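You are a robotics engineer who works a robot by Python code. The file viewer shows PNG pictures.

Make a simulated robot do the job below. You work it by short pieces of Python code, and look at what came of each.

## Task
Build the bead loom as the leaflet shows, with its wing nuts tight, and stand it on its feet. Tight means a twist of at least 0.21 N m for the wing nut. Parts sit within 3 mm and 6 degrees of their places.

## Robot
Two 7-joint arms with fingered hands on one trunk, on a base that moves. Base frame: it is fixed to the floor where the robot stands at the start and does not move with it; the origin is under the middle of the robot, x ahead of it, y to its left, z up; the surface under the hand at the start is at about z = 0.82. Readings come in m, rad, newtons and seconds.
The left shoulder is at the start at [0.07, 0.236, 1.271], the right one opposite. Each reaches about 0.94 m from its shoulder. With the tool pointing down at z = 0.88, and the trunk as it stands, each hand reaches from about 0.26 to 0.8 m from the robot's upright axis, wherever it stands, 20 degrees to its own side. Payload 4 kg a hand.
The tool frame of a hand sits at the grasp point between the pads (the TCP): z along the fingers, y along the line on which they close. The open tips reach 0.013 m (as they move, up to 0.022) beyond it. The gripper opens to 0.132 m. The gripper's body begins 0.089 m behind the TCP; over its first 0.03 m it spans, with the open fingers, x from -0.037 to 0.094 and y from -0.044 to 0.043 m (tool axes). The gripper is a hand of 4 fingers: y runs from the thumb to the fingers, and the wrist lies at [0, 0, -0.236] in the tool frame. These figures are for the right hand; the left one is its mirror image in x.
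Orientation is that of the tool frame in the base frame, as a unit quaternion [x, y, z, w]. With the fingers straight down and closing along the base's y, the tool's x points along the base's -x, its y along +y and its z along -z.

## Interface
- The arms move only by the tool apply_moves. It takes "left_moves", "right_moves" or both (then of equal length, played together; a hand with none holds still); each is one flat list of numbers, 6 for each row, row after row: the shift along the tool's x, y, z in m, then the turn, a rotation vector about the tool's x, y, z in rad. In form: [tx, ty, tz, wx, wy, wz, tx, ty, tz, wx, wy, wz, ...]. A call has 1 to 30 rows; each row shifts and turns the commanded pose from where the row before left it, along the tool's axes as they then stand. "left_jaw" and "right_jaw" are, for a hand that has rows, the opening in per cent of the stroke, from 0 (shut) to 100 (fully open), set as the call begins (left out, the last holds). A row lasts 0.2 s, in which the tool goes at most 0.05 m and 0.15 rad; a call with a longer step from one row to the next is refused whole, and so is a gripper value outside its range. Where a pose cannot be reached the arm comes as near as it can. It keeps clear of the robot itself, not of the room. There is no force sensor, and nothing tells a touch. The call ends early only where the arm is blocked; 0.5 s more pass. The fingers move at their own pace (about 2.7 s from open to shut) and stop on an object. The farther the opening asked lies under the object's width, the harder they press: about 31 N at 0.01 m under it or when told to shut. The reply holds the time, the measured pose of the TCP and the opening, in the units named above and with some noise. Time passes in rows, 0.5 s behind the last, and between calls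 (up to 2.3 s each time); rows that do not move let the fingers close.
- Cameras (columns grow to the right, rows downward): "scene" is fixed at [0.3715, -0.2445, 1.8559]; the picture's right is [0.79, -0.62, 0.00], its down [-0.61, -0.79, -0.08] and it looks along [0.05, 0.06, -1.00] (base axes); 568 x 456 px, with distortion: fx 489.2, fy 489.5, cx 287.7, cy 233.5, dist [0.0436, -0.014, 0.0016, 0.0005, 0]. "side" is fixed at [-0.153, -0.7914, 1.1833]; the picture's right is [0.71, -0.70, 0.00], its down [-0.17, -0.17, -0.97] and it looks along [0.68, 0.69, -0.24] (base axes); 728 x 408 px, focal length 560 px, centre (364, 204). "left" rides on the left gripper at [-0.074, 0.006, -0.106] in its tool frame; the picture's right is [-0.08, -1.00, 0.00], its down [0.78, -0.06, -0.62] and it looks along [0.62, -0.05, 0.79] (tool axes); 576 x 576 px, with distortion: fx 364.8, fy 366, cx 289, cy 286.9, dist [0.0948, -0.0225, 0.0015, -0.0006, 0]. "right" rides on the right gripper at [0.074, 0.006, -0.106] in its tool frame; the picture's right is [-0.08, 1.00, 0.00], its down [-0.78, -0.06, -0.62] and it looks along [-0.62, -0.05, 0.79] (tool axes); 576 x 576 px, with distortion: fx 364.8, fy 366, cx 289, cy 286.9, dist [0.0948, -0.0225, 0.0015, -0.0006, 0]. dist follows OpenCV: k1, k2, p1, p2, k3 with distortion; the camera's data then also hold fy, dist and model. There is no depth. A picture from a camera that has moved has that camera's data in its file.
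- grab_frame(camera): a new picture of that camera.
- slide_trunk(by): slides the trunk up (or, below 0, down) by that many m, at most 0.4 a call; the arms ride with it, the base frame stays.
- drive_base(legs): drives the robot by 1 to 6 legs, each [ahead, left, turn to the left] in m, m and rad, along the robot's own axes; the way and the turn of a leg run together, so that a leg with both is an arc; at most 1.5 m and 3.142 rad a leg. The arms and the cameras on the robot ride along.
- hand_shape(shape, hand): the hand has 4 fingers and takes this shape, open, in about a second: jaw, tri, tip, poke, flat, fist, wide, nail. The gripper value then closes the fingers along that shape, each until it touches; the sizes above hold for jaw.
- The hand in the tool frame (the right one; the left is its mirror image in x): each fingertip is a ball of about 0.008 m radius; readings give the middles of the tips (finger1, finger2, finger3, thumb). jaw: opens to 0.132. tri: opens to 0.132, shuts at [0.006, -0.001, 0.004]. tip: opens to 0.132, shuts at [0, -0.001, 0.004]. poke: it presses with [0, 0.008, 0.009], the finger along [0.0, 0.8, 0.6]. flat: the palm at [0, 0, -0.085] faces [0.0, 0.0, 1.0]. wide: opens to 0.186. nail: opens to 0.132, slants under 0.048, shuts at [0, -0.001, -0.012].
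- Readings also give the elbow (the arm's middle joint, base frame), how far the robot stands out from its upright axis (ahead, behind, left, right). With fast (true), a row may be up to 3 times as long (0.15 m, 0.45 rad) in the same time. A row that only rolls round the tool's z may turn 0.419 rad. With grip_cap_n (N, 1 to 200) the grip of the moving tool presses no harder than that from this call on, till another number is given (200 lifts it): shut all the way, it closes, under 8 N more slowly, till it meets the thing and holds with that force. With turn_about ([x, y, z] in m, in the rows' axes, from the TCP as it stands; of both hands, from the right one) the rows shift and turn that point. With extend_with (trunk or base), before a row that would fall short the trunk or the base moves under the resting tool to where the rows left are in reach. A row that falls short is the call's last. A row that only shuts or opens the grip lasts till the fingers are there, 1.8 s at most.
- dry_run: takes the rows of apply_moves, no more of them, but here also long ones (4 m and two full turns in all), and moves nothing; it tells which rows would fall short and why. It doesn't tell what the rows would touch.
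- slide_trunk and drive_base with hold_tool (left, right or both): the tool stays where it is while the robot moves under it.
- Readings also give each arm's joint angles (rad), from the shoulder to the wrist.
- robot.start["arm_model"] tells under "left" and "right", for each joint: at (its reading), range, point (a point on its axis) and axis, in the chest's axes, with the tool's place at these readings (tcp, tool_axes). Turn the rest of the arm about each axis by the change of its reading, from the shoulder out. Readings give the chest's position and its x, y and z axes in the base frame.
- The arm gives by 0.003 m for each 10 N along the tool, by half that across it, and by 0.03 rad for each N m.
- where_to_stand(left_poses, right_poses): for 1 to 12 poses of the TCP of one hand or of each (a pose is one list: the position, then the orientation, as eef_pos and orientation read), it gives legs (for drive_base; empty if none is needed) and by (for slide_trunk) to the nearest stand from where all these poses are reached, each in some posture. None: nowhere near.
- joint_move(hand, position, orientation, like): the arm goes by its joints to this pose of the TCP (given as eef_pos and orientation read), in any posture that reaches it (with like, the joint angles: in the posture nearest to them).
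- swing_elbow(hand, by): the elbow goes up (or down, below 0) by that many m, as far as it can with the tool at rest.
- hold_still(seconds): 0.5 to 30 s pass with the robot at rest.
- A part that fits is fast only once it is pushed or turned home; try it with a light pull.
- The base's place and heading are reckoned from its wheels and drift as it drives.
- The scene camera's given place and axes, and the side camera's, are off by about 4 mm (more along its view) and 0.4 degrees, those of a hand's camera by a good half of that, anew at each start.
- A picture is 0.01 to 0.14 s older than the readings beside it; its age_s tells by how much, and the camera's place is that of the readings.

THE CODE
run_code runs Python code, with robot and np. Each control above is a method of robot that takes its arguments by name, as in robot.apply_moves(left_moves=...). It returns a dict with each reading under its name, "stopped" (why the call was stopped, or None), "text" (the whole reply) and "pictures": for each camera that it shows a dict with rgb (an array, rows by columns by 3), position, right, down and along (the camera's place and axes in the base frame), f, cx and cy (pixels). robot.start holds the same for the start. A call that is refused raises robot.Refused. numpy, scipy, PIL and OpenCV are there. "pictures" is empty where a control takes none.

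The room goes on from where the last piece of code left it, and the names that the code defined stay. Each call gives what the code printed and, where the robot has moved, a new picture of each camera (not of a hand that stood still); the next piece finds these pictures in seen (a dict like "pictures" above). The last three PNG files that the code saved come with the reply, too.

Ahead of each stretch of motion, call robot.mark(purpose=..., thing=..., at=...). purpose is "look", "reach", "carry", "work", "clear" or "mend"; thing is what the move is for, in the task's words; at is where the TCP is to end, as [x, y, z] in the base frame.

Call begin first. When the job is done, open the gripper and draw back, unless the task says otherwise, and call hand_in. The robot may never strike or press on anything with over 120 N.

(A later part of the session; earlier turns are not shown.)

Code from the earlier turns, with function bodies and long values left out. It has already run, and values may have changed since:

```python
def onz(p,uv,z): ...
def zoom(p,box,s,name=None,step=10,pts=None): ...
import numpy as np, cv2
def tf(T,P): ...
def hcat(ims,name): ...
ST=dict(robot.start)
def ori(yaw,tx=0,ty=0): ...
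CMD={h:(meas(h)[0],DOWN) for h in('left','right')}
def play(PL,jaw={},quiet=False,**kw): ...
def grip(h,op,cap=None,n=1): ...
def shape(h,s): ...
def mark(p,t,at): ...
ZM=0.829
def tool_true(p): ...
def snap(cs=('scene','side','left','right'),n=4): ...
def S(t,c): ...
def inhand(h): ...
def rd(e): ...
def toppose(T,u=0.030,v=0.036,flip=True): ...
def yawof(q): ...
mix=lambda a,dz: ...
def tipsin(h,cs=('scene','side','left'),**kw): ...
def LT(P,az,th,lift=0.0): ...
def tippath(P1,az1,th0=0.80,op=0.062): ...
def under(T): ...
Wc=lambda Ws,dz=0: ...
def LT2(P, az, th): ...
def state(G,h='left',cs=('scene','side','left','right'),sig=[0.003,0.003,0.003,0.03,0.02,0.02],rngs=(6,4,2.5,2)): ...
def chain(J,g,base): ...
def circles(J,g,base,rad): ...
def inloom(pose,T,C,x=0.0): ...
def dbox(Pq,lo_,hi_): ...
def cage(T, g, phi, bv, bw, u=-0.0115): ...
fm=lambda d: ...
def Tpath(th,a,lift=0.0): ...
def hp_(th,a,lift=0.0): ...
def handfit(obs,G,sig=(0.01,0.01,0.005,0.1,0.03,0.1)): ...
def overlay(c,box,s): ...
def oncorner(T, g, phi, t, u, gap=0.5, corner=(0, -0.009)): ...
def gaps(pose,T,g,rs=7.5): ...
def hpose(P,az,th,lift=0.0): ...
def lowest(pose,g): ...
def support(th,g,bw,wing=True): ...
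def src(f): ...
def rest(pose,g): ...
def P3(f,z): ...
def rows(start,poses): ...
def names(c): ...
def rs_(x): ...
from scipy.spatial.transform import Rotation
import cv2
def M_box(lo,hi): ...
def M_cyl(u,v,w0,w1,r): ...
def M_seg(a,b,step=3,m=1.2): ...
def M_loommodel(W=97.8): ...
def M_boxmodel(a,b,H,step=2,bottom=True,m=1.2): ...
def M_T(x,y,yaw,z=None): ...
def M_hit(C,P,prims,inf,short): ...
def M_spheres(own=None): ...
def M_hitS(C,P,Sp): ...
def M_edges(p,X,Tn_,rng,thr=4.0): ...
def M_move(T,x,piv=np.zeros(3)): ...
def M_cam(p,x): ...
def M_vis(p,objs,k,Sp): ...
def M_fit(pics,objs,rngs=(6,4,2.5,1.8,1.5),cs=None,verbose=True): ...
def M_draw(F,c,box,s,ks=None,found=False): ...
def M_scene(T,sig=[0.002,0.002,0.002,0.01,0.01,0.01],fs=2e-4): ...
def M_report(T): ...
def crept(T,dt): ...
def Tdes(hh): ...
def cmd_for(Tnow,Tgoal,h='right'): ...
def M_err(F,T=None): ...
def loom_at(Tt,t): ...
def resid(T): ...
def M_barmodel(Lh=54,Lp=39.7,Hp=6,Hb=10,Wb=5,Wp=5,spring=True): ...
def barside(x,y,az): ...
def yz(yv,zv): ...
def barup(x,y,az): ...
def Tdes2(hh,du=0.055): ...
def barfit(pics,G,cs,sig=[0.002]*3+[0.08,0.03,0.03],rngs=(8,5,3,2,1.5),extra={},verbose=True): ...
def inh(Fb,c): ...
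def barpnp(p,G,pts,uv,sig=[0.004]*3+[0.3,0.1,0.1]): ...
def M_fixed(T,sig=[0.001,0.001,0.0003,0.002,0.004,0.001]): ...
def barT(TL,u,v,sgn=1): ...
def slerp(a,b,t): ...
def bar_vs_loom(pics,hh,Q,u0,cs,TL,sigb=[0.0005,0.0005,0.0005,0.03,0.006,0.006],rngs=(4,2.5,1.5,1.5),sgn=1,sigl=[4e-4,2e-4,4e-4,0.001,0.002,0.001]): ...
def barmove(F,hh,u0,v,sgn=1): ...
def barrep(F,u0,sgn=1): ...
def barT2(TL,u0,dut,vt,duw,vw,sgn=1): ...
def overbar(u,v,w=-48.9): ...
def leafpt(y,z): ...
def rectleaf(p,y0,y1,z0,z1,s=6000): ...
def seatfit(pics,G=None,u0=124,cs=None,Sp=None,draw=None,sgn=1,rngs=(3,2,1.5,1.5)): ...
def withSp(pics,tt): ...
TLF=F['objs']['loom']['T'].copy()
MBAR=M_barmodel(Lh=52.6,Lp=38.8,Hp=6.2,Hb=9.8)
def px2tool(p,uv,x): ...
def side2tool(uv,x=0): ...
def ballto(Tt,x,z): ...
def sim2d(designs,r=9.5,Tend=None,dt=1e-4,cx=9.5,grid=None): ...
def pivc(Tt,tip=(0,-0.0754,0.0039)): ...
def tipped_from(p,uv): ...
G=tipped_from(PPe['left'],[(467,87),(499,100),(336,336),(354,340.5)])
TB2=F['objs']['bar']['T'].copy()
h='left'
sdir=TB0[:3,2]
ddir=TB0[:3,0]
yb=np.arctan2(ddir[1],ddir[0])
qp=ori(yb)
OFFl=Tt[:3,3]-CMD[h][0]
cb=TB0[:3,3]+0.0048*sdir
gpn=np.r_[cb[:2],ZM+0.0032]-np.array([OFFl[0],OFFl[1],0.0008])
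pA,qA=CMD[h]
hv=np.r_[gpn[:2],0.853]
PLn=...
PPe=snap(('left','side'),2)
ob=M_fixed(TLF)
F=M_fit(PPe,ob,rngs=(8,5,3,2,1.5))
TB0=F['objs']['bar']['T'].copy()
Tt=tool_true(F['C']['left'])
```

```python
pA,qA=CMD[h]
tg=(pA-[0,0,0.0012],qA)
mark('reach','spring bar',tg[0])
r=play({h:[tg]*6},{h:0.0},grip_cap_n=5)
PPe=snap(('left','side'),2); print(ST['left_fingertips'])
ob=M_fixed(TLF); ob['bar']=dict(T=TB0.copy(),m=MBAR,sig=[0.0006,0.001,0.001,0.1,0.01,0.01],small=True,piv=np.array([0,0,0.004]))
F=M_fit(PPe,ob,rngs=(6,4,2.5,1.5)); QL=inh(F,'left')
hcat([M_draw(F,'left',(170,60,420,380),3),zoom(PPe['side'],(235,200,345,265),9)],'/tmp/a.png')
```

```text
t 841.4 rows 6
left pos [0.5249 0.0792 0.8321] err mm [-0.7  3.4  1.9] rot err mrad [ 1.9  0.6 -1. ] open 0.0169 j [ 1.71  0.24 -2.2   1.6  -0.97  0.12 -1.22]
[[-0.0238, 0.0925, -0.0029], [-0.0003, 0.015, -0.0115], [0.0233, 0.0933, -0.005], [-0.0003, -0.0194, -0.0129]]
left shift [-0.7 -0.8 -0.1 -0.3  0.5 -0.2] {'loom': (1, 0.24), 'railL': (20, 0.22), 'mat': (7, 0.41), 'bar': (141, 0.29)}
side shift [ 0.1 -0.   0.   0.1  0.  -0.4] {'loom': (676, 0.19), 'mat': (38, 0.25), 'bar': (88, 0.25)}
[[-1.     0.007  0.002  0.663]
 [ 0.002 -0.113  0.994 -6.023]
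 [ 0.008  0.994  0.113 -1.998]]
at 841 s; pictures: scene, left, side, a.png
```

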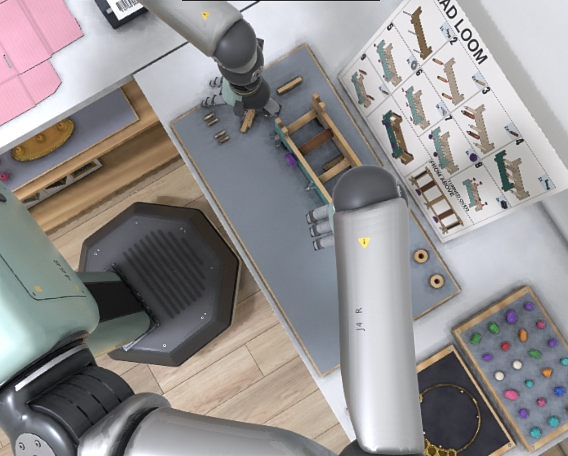

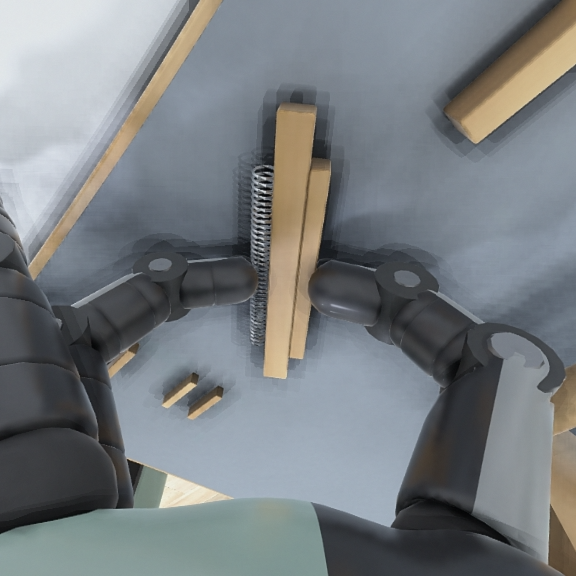

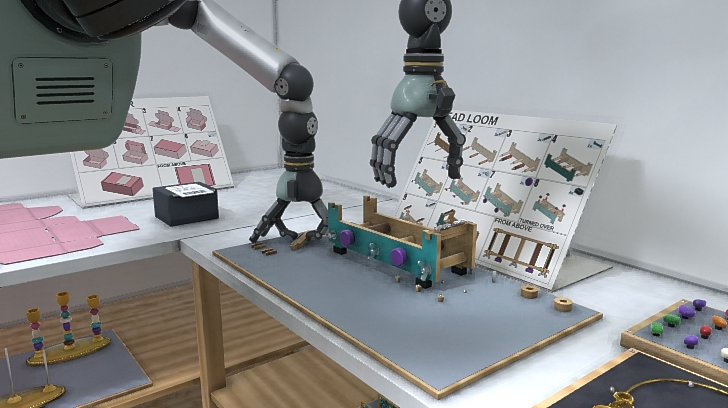

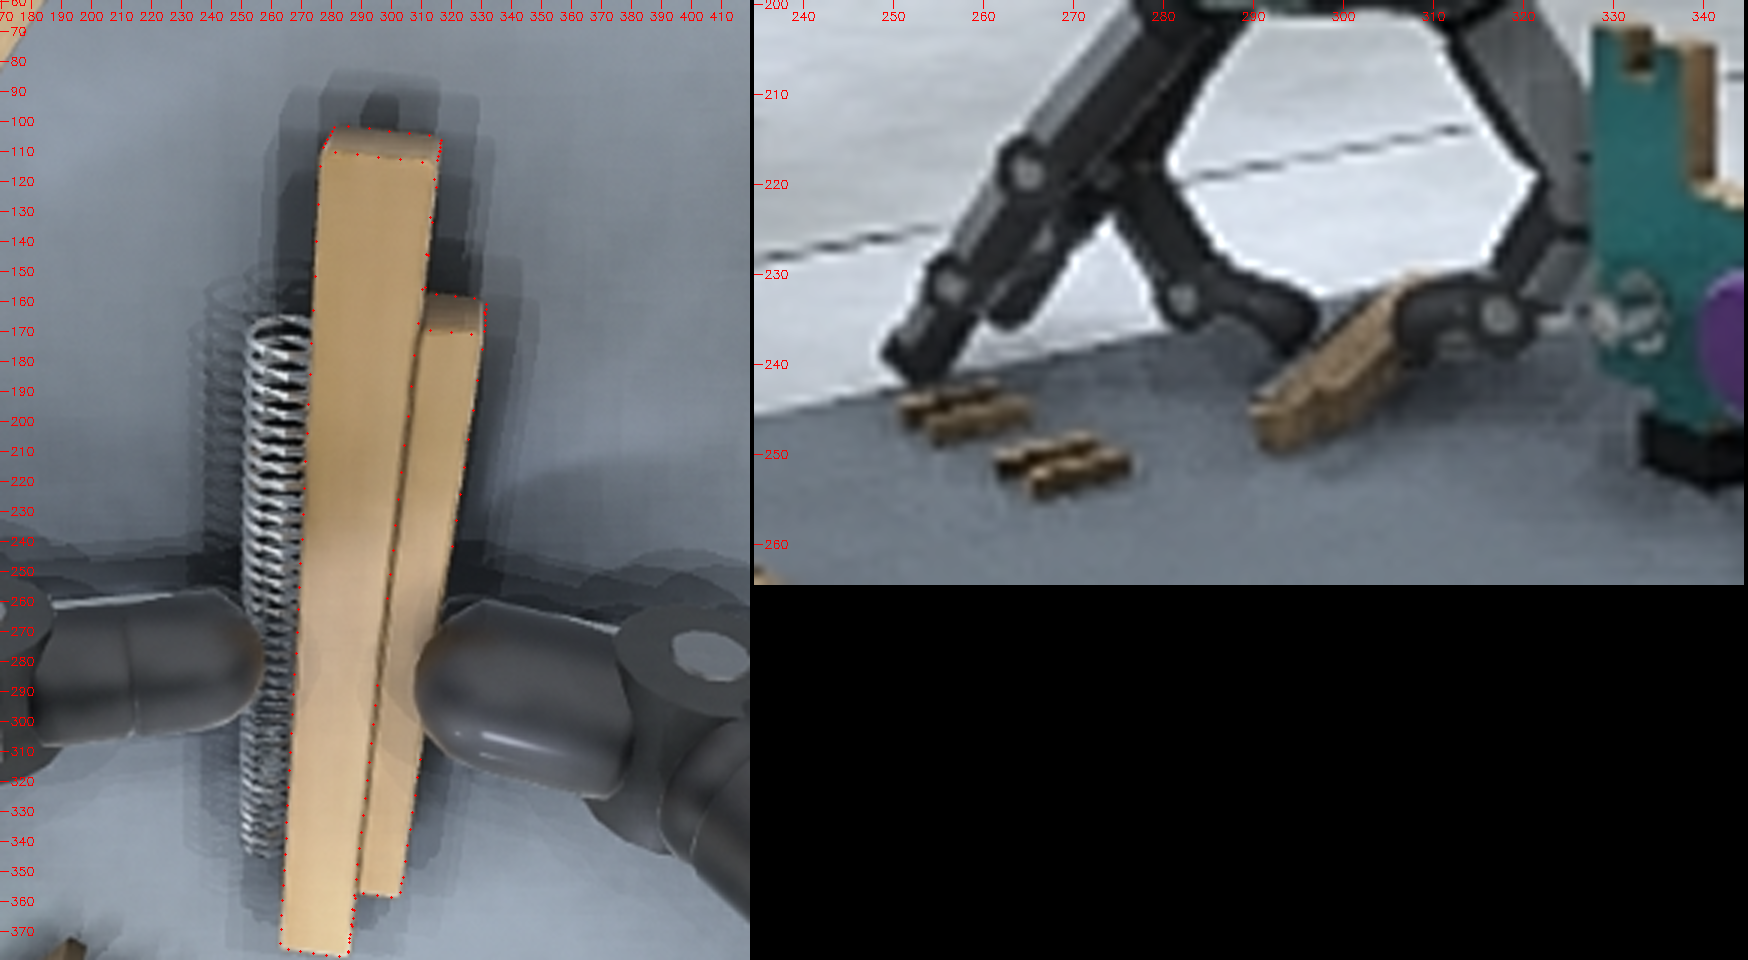

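```python
pA,qA=CMD[h]
mark('carry','spring bar',pA+[0,0,0.014])
r=play({h:[(pA+[0,0,dz],qA) for dz in (0.006,0.014)]})
PPe=snap(('left','side'),2); print(ST['left_fingertips'])
def heldfit(pics,Q,hh='left',sig=[0.0006,0.001,0.0015,0.1,0.03,0.02],rngs=(6,4,2.5,1.5),cs=None):
    ob=M_fixed(TLF); ob['bar']=dict(T=tool_true(pics[hh])@Q,m=MBAR,sig=sig,small=True,piv=np.array([0,0,0.004]))
    return M_fit(pics,ob,rngs=rngs,cs=cs)
F=heldfit(PPe,QL); QL1=inh(F,'left')
hcat([M_draw(F,'left',(170,60,420,400),3),zoom(PPe['side'],(235,195,345,265),9)],'/tmp/a.png')
```

```text
t 842.3 rows 2
left pos [0.5261 0.078  0.8452] err mm [0.5 2.2 1. ] rot err mrad [ 2.5 -1.4 -1. ] open 0.0086 j [ 1.74  0.24 -2.18  1.62 -0.99  0.13 -1.21]
[[-0.0234, 0.0944, -0.0046], [-0.0002, 0.0091, -0.0126], [0.0233, 0.0933, -0.005], [-0.0001, -0.0148, -0.013]]
left shift [ 0.2 -0.4 -0.  -0.6  0.1 -0.1] {'loom': (8, 0.09), 'railL': (23, 0.12), 'mat': (8, 0.1), 'bar': (84, 0.48)}
side shift [ 0.1 -0.  -0.   0.1  0.1 -0.3] {'loom': (672, 0.2), 'mat': (37, 0.2), 'bar': (86, 0.63)}
[[-1.    -0.001  0.013  0.317]
 [ 0.013 -0.063  0.998 -5.682]
 [-0.001  0.998  0.063 -0.452]]
at 842 s; pictures: scene, left, side, a.png
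```

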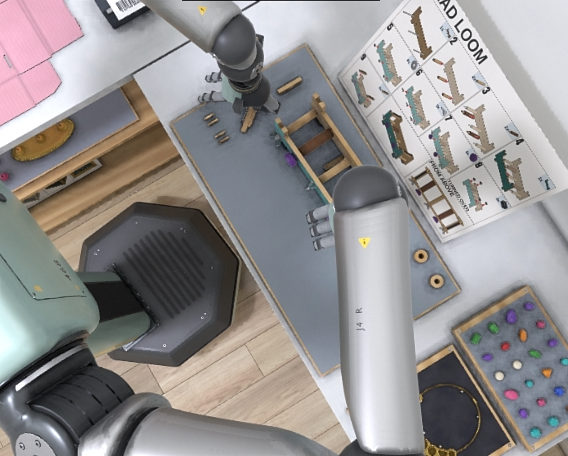

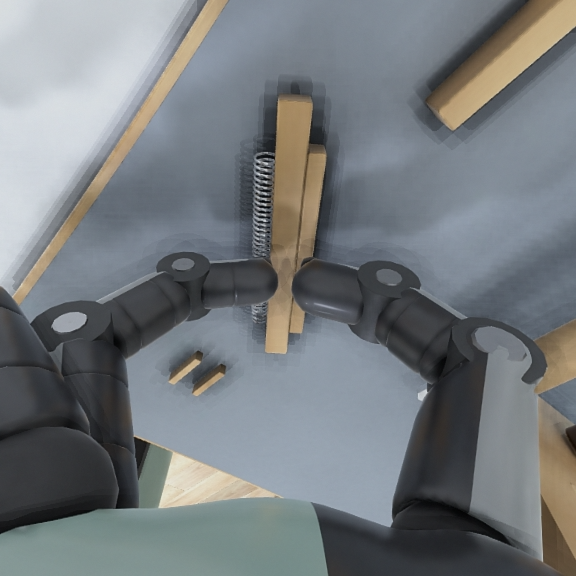

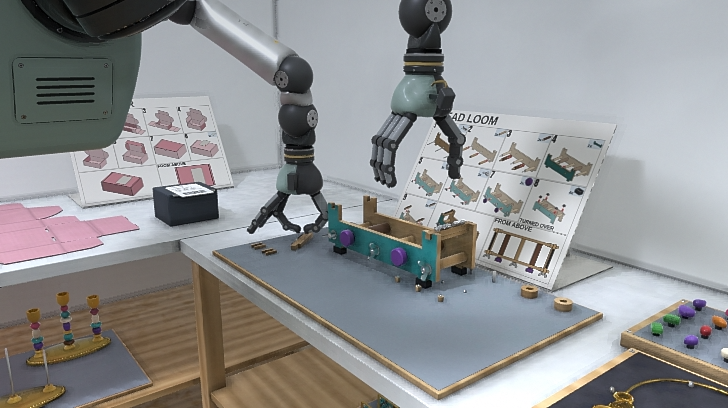

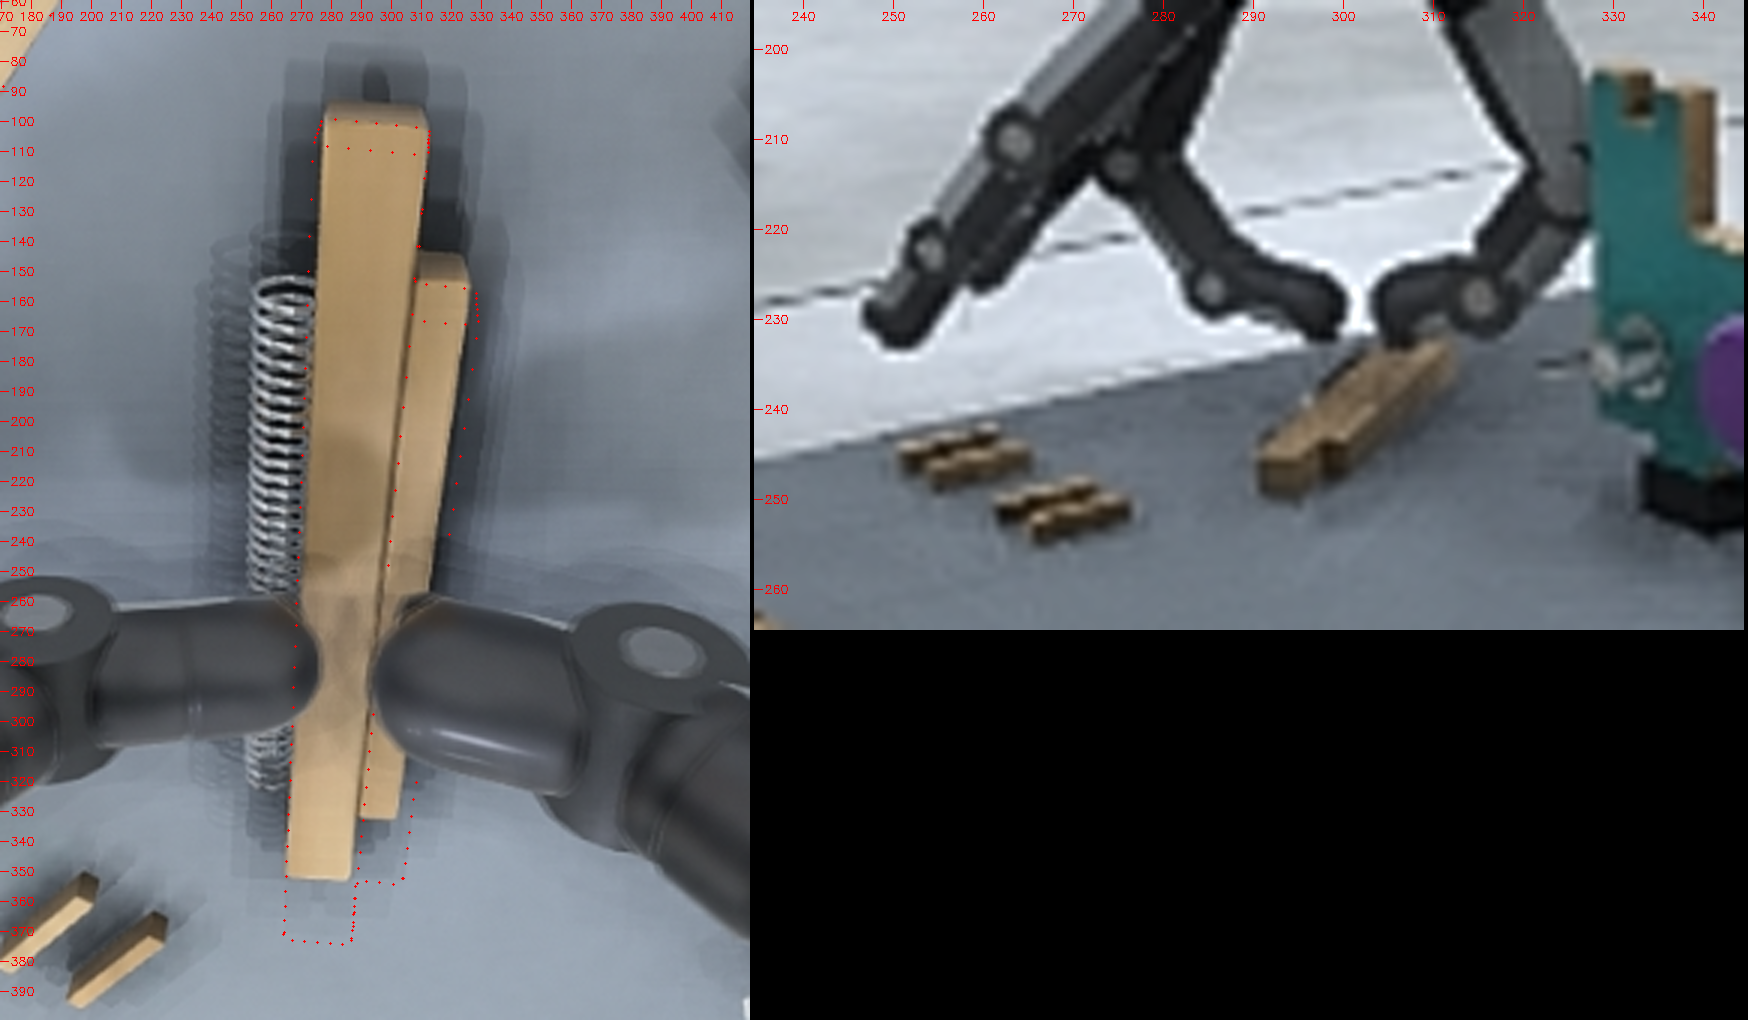

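```python
ob=M_fixed(TLF); ob['bar']=dict(T=TB0.copy(),m=MBAR,sig=[0.001,1e-6,0.002,1e-6,0.02,1e-6],small=True)
F=M_fit(PPe,ob,rngs=(8,5,3,2,1.5)); TB0=F['objs']['bar']['T'].copy(); Q=inh(F,'left'); Tt=tool_true(F['C']['left']); print(TB0[:3,3],np.arctan2(TB0[1,0],TB0[0,0]),Tt[:3,3]-CMD[h][0])
pz=S(841.4,'left'); ps=S(841.4,'side')
hcat([zoom(pz,(215,240,345,325),8),zoom(PPe['left'],(225,240,345,325),8)],'/tmp/a.png')
for x in (-4,-5): print(np.round(px2tool(PPe['left'],[(262,258),(266,262),(303,262),(309,258)],x),1))
```

```text
left shift [ 0.3 -0.2  0.5 -1.   1.8  1.3] {'loom': (8, 0.2), 'railL': (23, 0.26), 'mat': (8, 0.61), 'bar': (117, 0.4)}
side shift [ 0.1 -0.   0.1  0.3 -0.1 -0.3] {'loom': (671, 0.2), 'mat': (37, 0.21), 'bar': (79, 0.2)}
[[-1.    -0.     0.003  0.79 ]
 [ 0.003 -0.     1.    -5.558]
 [-0.     1.     0.    11.794]]
[0.5279 0.0707 0.834 ] 0.573658286704311 [-0.     -0.0001  0.0016]
[[-4.   6.8 -1.2]
 [-4.   5.3 -3.5]
 [-4.  -7.5 -2.1]
 [-4.  -9.8  0.7]]
[[-5.   6.7 -2.7]
 [-5.   5.2 -5. ]
 [-5.  -7.4 -3.5]
 [-5.  -9.6 -0.8]]
at 842 s; pictures: none, as the robot has not moved
```

```python
hcat([zoom(pz,(215,240,345,325),7),zoom(PPe['left'],(225,240,345,325),7)],'/tmp/c.png')
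hcat([zoom(ps,(275,218,325,252),18),zoom(PPe['side'],(275,218,325,252),18)],'/tmp/b.png')
```

```text
at 842 s; pictures: c.png, b.png
```

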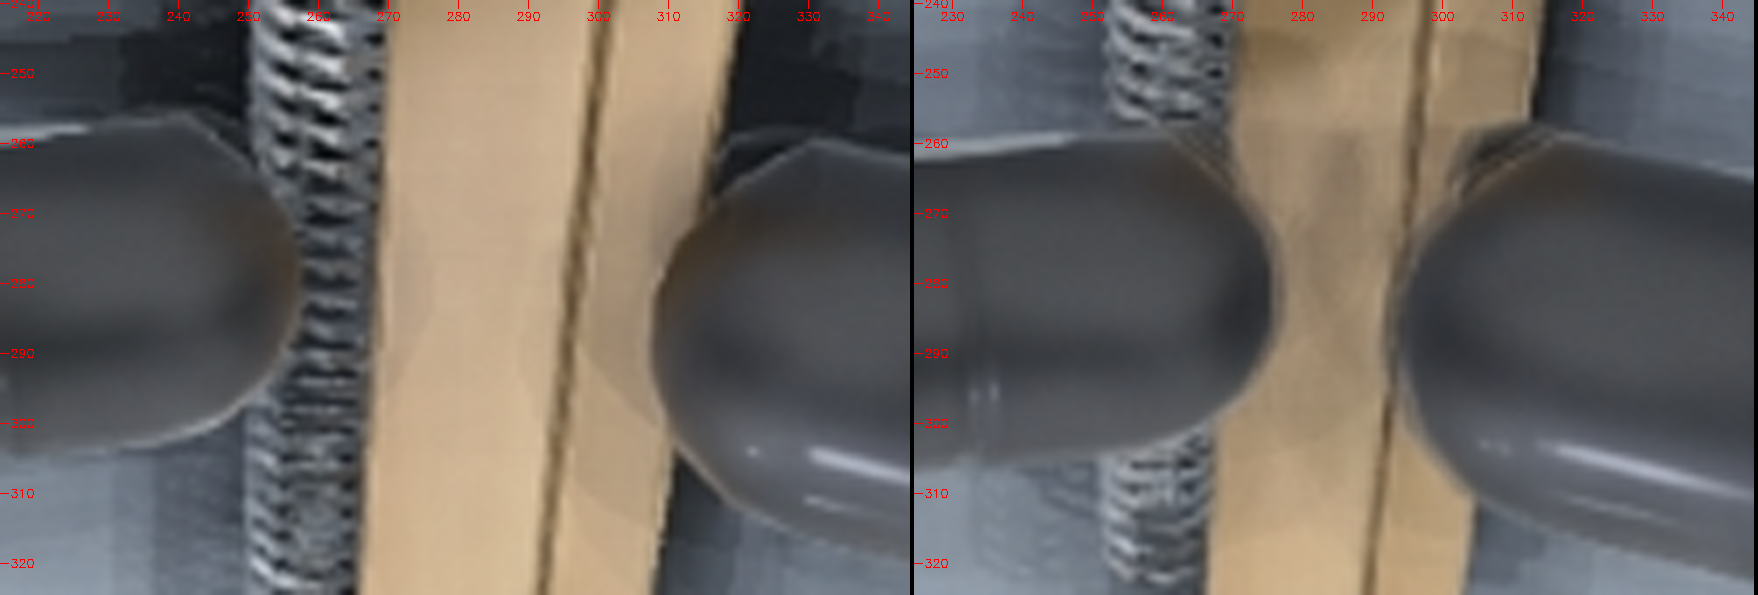

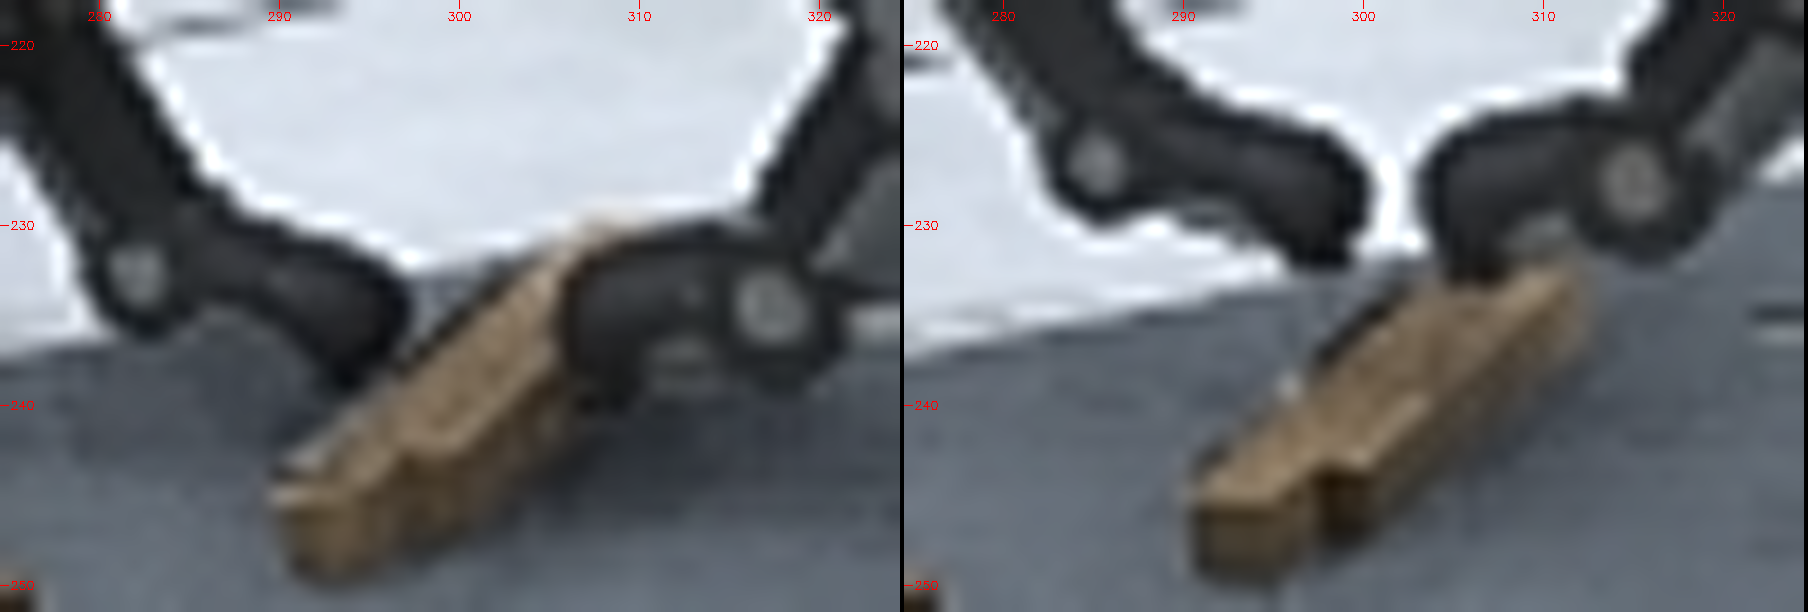

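```python
sdir=TB0[:3,2]; ddir=TB0[:3,0]; yb=np.arctan2(ddir[1],ddir[0])
qp=ori(yb)*Rotation.from_rotvec([0.025,0,0]); print(qp.apply([0,1,0]))
cb=TB0[:3,3]+0.0052*sdir; gpn=np.r_[cb[:2],ZM+0.0015]-np.array([-0.0008,0.0,0.0016])
pA,qA=CMD[h]
mark('reach','spring bar',gpn)
r=play({h:[(pA,qA),(np.r_[gpn[:2],pA[2]-0.001],qp),(gpn+[0,0,0.007],qp),(gpn,qp)]},{h:0.028},grip_cap_n=20)
PPe=snap(('left','side'),2)
ob=M_fixed(TLF); ob['bar']=dict(T=TB0.copy(),m=MBAR,sig=[0.0006,1e-6,0.0006,1e-6,0.004,1e-6],small=True)
F=M_fit(PPe,ob,rngs=(8,5,3,2,1.5)); TB0=F['objs']['bar']['T'].copy(); Tt=tool_true(F['C']['left']); inh(F,'left'); print(ST['left_fingertips'],Tt[2,3]-ZM)
hcat([M_draw(F,'left',(170,60,420,380),3),zoom(PPe['side'],(235,200,345,265),9)],'/tmp/a.png')
```

```text
[-0.5425  0.8397 -0.025 ]
t 844.3 rows 4
left pos [0.5261 0.0758 0.829 ] err mm [0.3 0.8 0.1] rot err mrad [ 2.1 -0.3  4.7] open 0.0263 j [ 1.7   0.26 -2.19  1.61 -0.96  0.09 -1.22]
left shift [ 0.5  0.1  0.8  1.  -0.   1.1] {'loom': (1, 0.8), 'railL': (19, 0.22), 'bar': (179, 0.45)}
side shift [ 0.   0.   0.1  0.4 -0.   0.1] {'loom': (677, 0.2), 'mat': (36, 0.25), 'bar': (118, 0.3)}
[[-1.     0.    -0.004  0.74 ]
 [-0.004  0.022  1.    -4.998]
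 [ 0.     1.    -0.022 -3.895]]
[[-0.023, 0.1021, -0.0126], [0.0002, 0.0223, -0.0116], [0.0228, 0.1025, -0.0119], [-0.0001, -0.0246, -0.0115]] 0.0009960197995361186
at 844 s; pictures: scene, left, side, a.png
```

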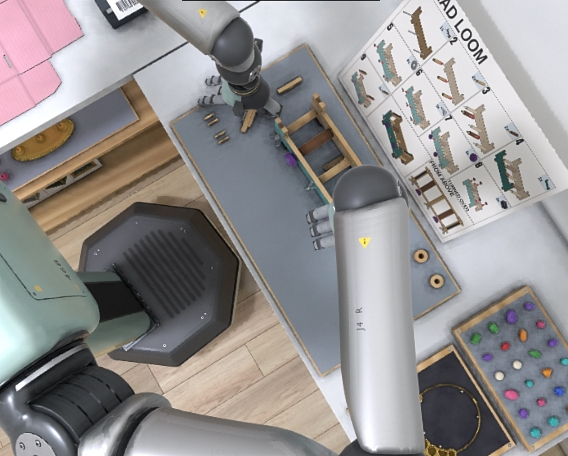

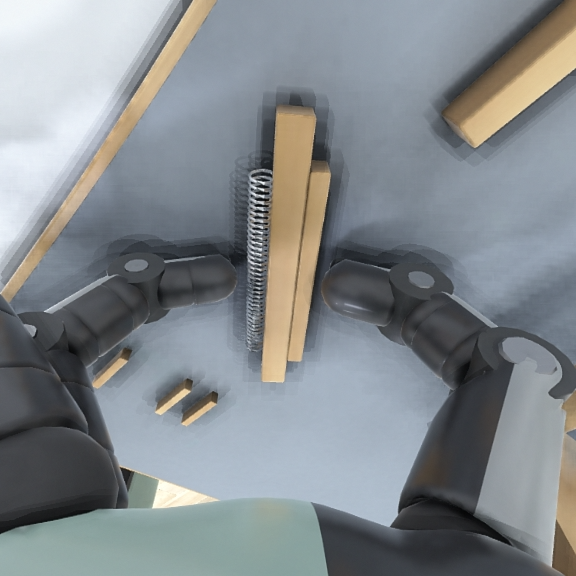

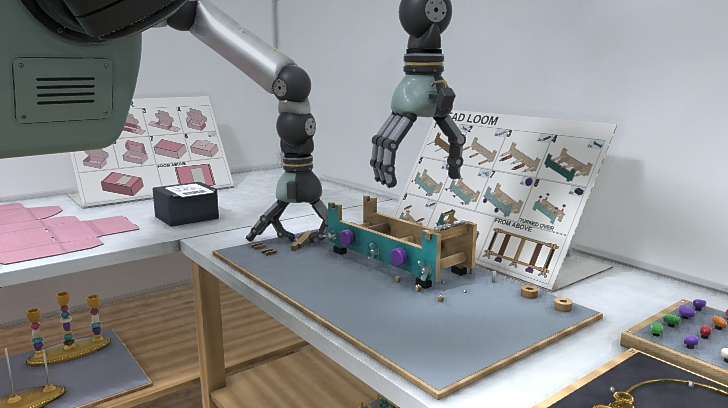

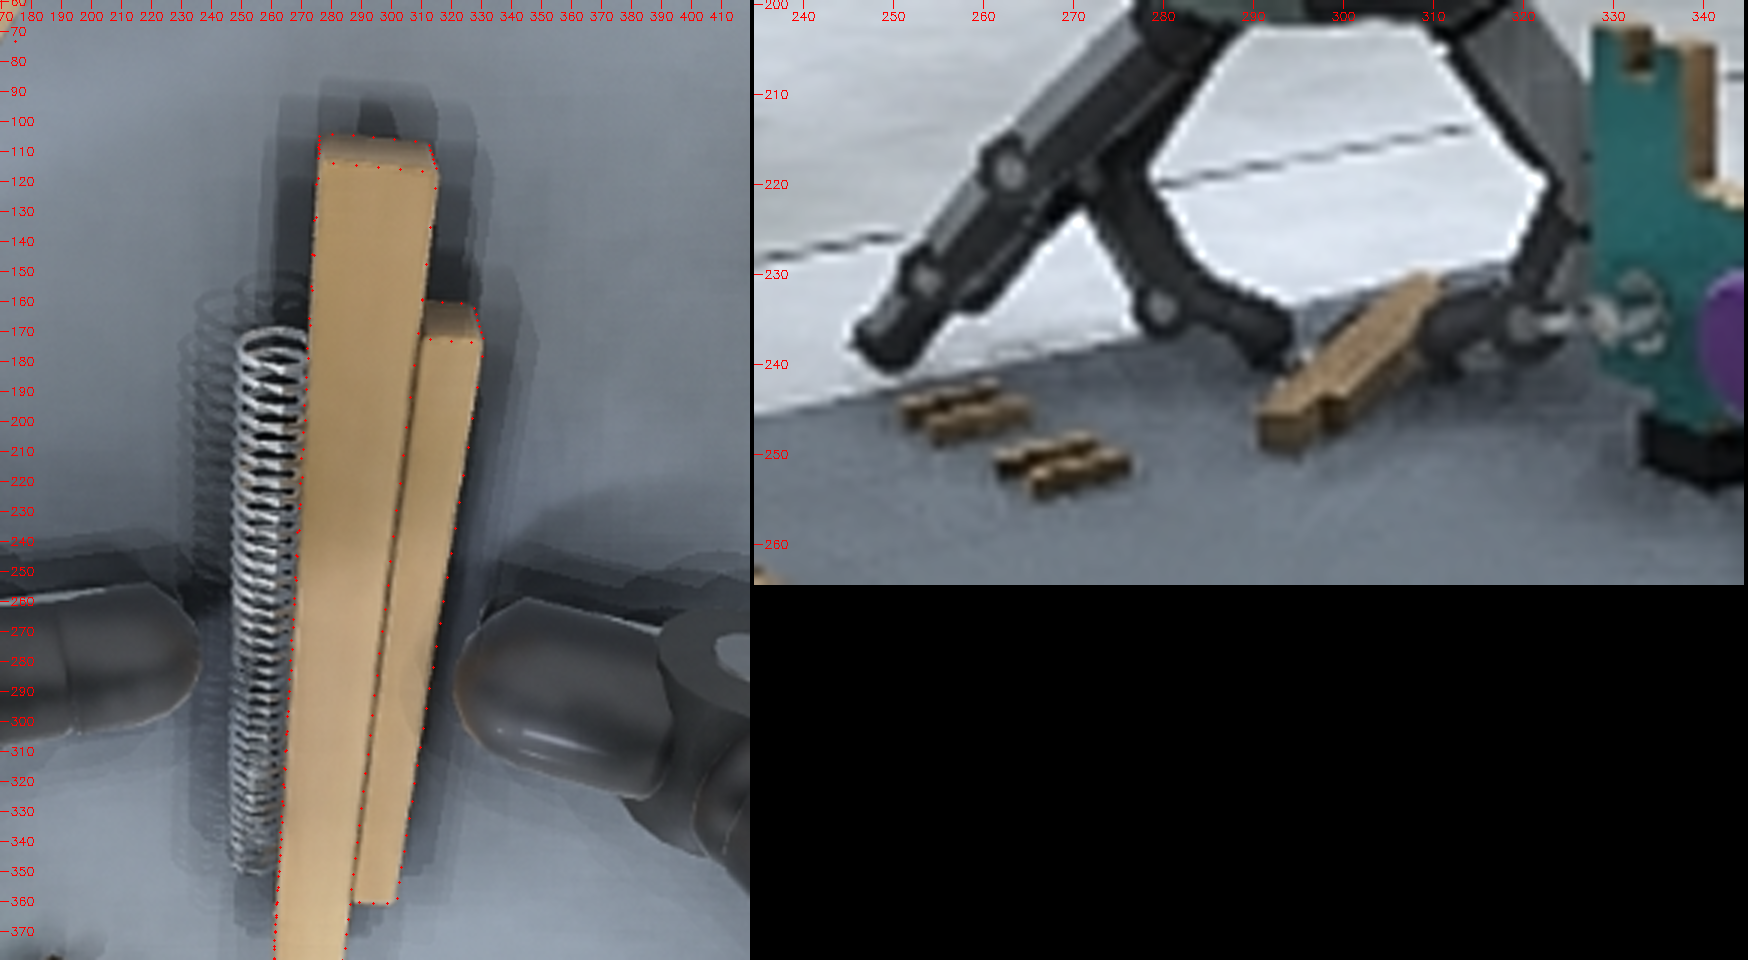

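```python
grip(h,0.009,5)
PPe=snap(('left','side'),2); print(ST['left_fingertips'])
ob=M_fixed(TLF); ob['bar']=dict(T=TB0.copy(),m=MBAR,sig=[0.0006,0.001,0.001,0.1,0.01,0.01],small=True,piv=np.array([0,0,0.004]))
F=M_fit(PPe,ob,rngs=(6,4,2.5,1.5)); QL=inh(F,'left'); print(tool_true(F['C']['left'])[2,3]-ZM)
hcat([M_draw(F,'left',(200,80,380,390),3),zoom(PPe['side'],(275,218,325,252),18)],'/tmp/a.png')
```

```text
t 845.6 rows 1
left pos [0.5254 0.0776 0.8311] err mm [-0.4  2.6  2.2] rot err mrad [4.8 4.7 4.1] open 0.0187 j [ 1.7   0.25 -2.19  1.61 -0.96  0.1  -1.22]
[[-0.023   0.0933 -0.0039]
 [-0.0001  0.0166 -0.0115]
 [ 0.0228  0.098  -0.0083]
 [ 0.0001 -0.0188 -0.0126]]
[[-0.023, 0.0933, -0.0039], [-0.0001, 0.0166, -0.0115], [0.0228, 0.098, -0.0083], [0.0001, -0.0188, -0.0126]]
left shift [-0.   0.2 -1.4  0.2  0.4  0.2] {'loom': (2, 0.06), 'railL': (19, 0.39), 'mat': (7, 0.11), 'bar': (166, 0.44)}
side shift [ 0.1 -0.  -0.   0.   0.2 -0.3] {'loom': (672, 0.19), 'mat': (38, 0.21), 'bar': (113, 0.43)}
[[-1.    -0.004  0.005  0.636]
 [ 0.005  0.024  1.    -4.356]
 [-0.004  1.    -0.024 -3.958]]
0.0005993702749621521
at 846 s; pictures: scene, left, side, a.png
```

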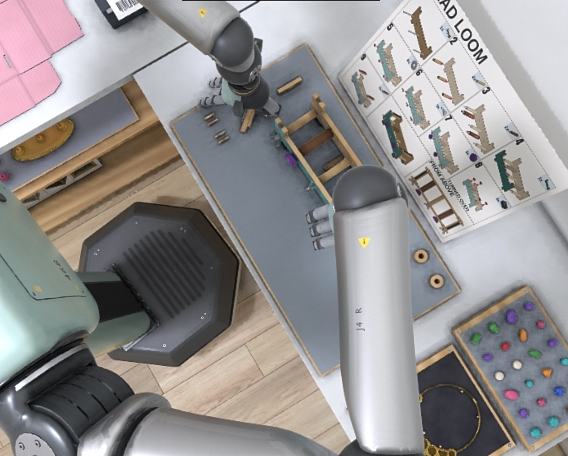

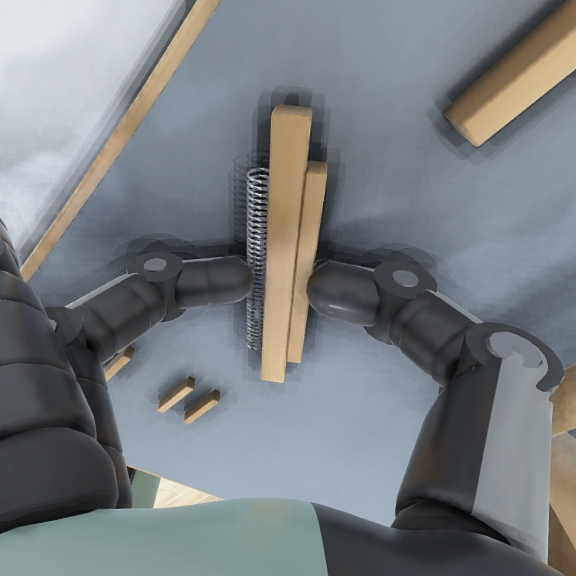

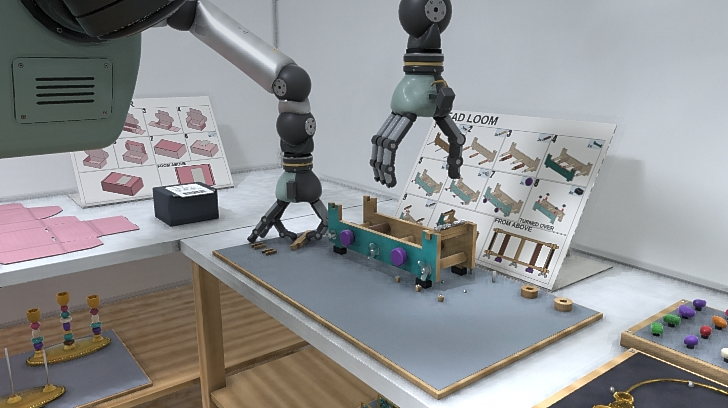

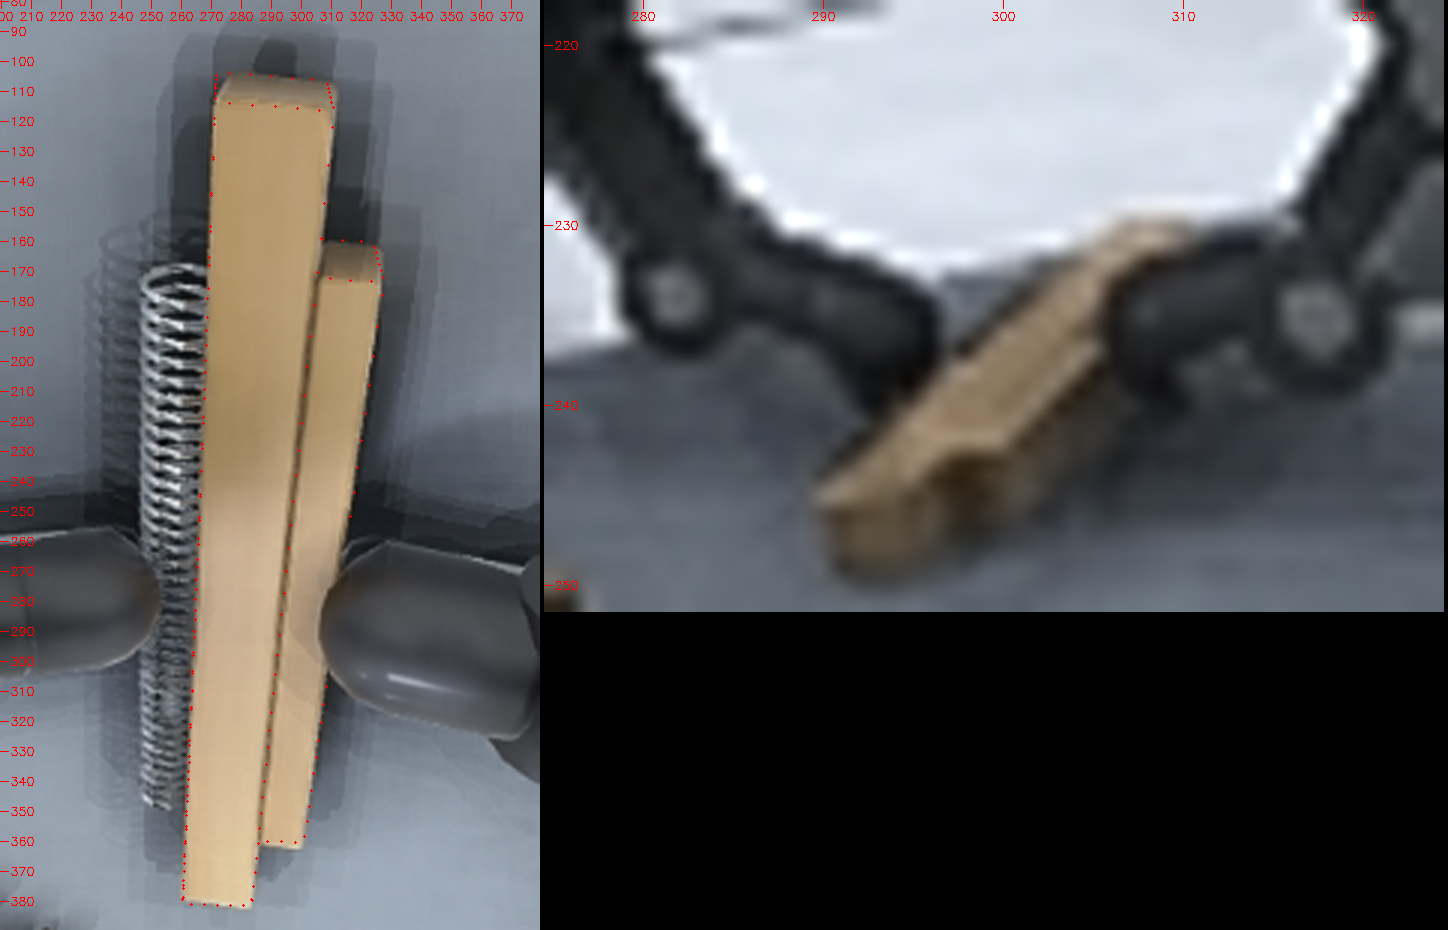

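```python
pc=PPe['left']
G=barpnp(pc,TB0,[(52.6,-5,9.8),(52.6,-5,0),(52.6,5,9.8),(52.6,5,0),(-52.6,-5,9.8),(-52.6,-5,0),(-38.8,-5,-6.2),(38.8,-5,-6.2)],[(270.3,113.2),(310,117),(276,103.3),(313,106.7),(260.3,380.7),(283.3,382.5),(300.3,362.5),(326.7,174)],sig=[0.002,0.002,0.002,0.3,0.02,0.02])
ob=M_fixed(TLF); ob['bar']=dict(T=G,m=MBAR,sig=[0.0006,0.001,0.001,0.05,0.01,0.01],small=True,piv=np.array([0,0,0.004]))
F=M_fit(PPe,ob,rngs=(2.5,2,1.5)); QL=inh(F,'left'); print(tool_true(F['C']['left'])[2,3]-ZM)
def section(Q,tips,s=18):
    im=np.full((700,1100,3),255,np.uint8); P=lambda y,z:(int(550-y*s),int(500+z*s))
    for poly in ([(-5,0),(5,0),(5,9.8),(-5,9.8)],[(-5,0),(5,0),(5,-6.2),(-5,-6.2)]):
        q=tf(Q,np.array([(0,a,b) for a,b in poly])*1e-3)*1000; cv2.polylines(im,[np.array([P(a[1],a[2]) for a in q])],True,(160,110,0),2)
    c=tf(Q,np.array([[0,0,0.0131]]))[0]*1000; cv2.circle(im,P(c[1],c[2]),int(3.3*s),(90,90,90),2); print('spring',c[1:])
    f_,t_=np.array(tips[1])*1000,np.array(tips[3])*1000
    cv2.circle(im,P(f_[1],f_[2]),int(7.5*s),(0,0,200),2); cv2.circle(im,P(t_[1],t_[2]),int(9.5*s),(0,0,200),2)
    cv2.line(im,P(f_[1]-4,f_[2]+9.8),P(f_[1]+3,f_[2]+9),(200,0,0),3); cv2.line(im,P(t_[1]+6,t_[2]+12.3),P(t_[1]-2,t_[2]+11.5),(200,0,0),3)
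    return im
hcat([M_draw(F,'left',(230,90,350,200),6),section(QL,ST['left_fingertips'])],'/tmp/a.png')
```

```text
pnp res [ 0.5 -0.8  0.  -0.3 -0.1  0.  -0.9  0.5  0.1 -0.9 -0.2  0.3  0.3  0.4  0.3  0.7]
left shift [-0.   0.   0.1  0.4 -0.2  0.1] {'loom': (4, 0.76), 'railL': (7, 0.77), 'mat': (7, 0.16), 'bar': (149, 0.24)}
side shift [ 0.   0.   0.   0.2  0.1 -0.2] {'loom': (674, 0.19), 'mat': (38, 0.18), 'bar': (107, 0.28)}
[[-1.     0.01   0.006  0.987]
 [ 0.005 -0.119  0.993 -4.899]
 [ 0.011  0.993  0.119 -3.624]]
0.0021119596160430465
spring [ 8.1076 -2.0672]
at 846 s; pictures: a.png
```

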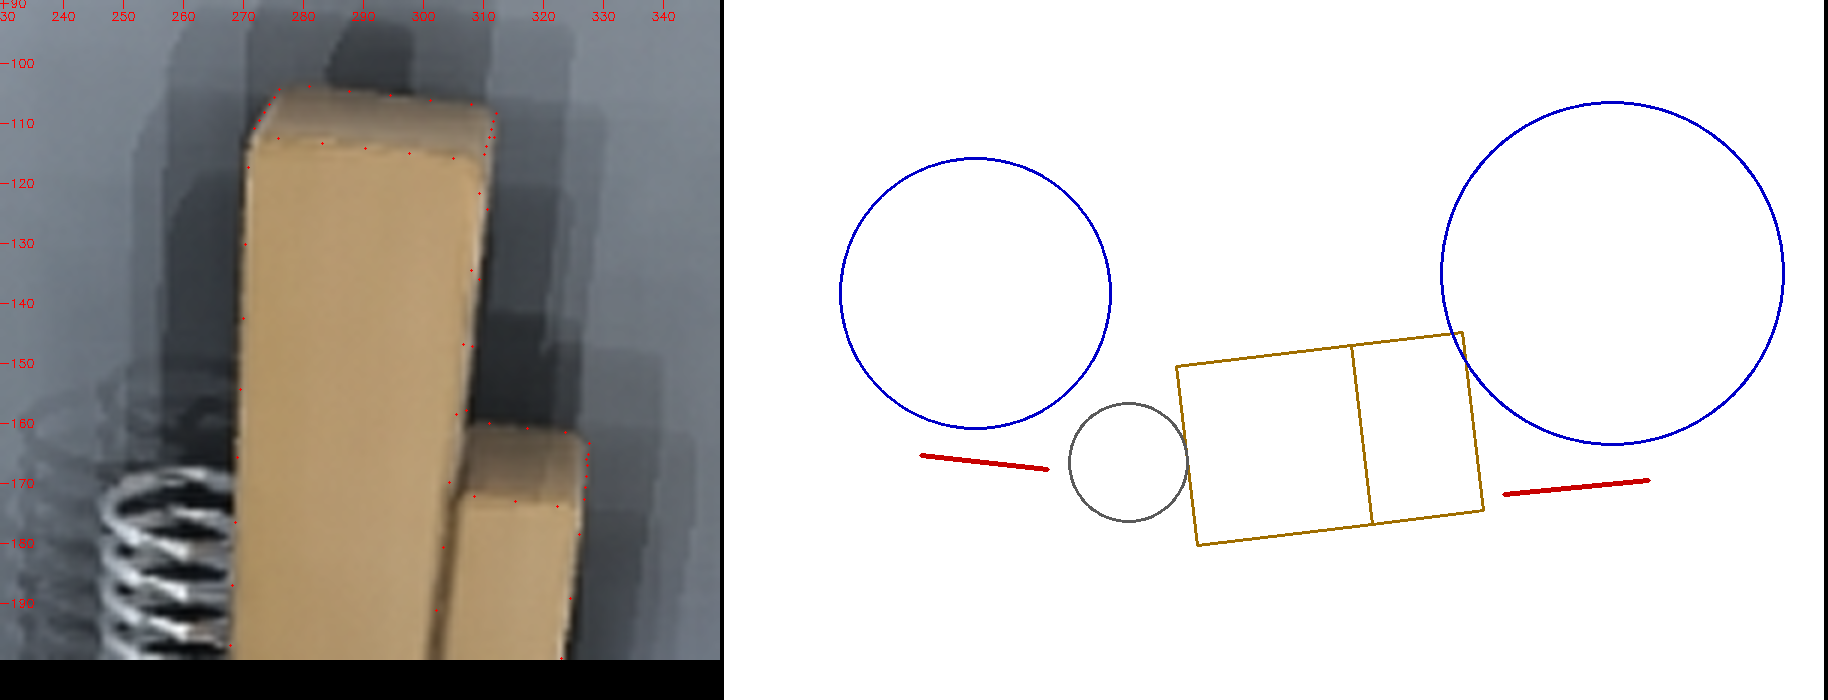

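```python
pA,qA=CMD[h]
r=play({h:[(pA-[0,0,0.0025],qA)]*2})
PPe=snap(('left','side'),2); print(ST['left_fingertips'])
hcat([zoom(PPe['left'],(230,90,350,200),6),zoom(PPe['left'],(225,245,345,395),4),zoom(PPe['side'],(275,218,325,252),14)],'/tmp/a.png')
```

```text
t 846.1 rows 2
left pos [0.5253 0.0777 0.8308] err mm [-0.5  2.7  4.4] rot err mrad [8.1 7.7 2.1] open 0.0183 j [ 1.7   0.25 -2.19  1.6  -0.96  0.1  -1.22]
[[-0.0229, 0.0882, -0.0011], [0.0004, 0.016, -0.0108], [0.0231, 0.0971, -0.0076], [0.0001, -0.0188, -0.0126]]
at 846 s; pictures: scene, side, a.png
```

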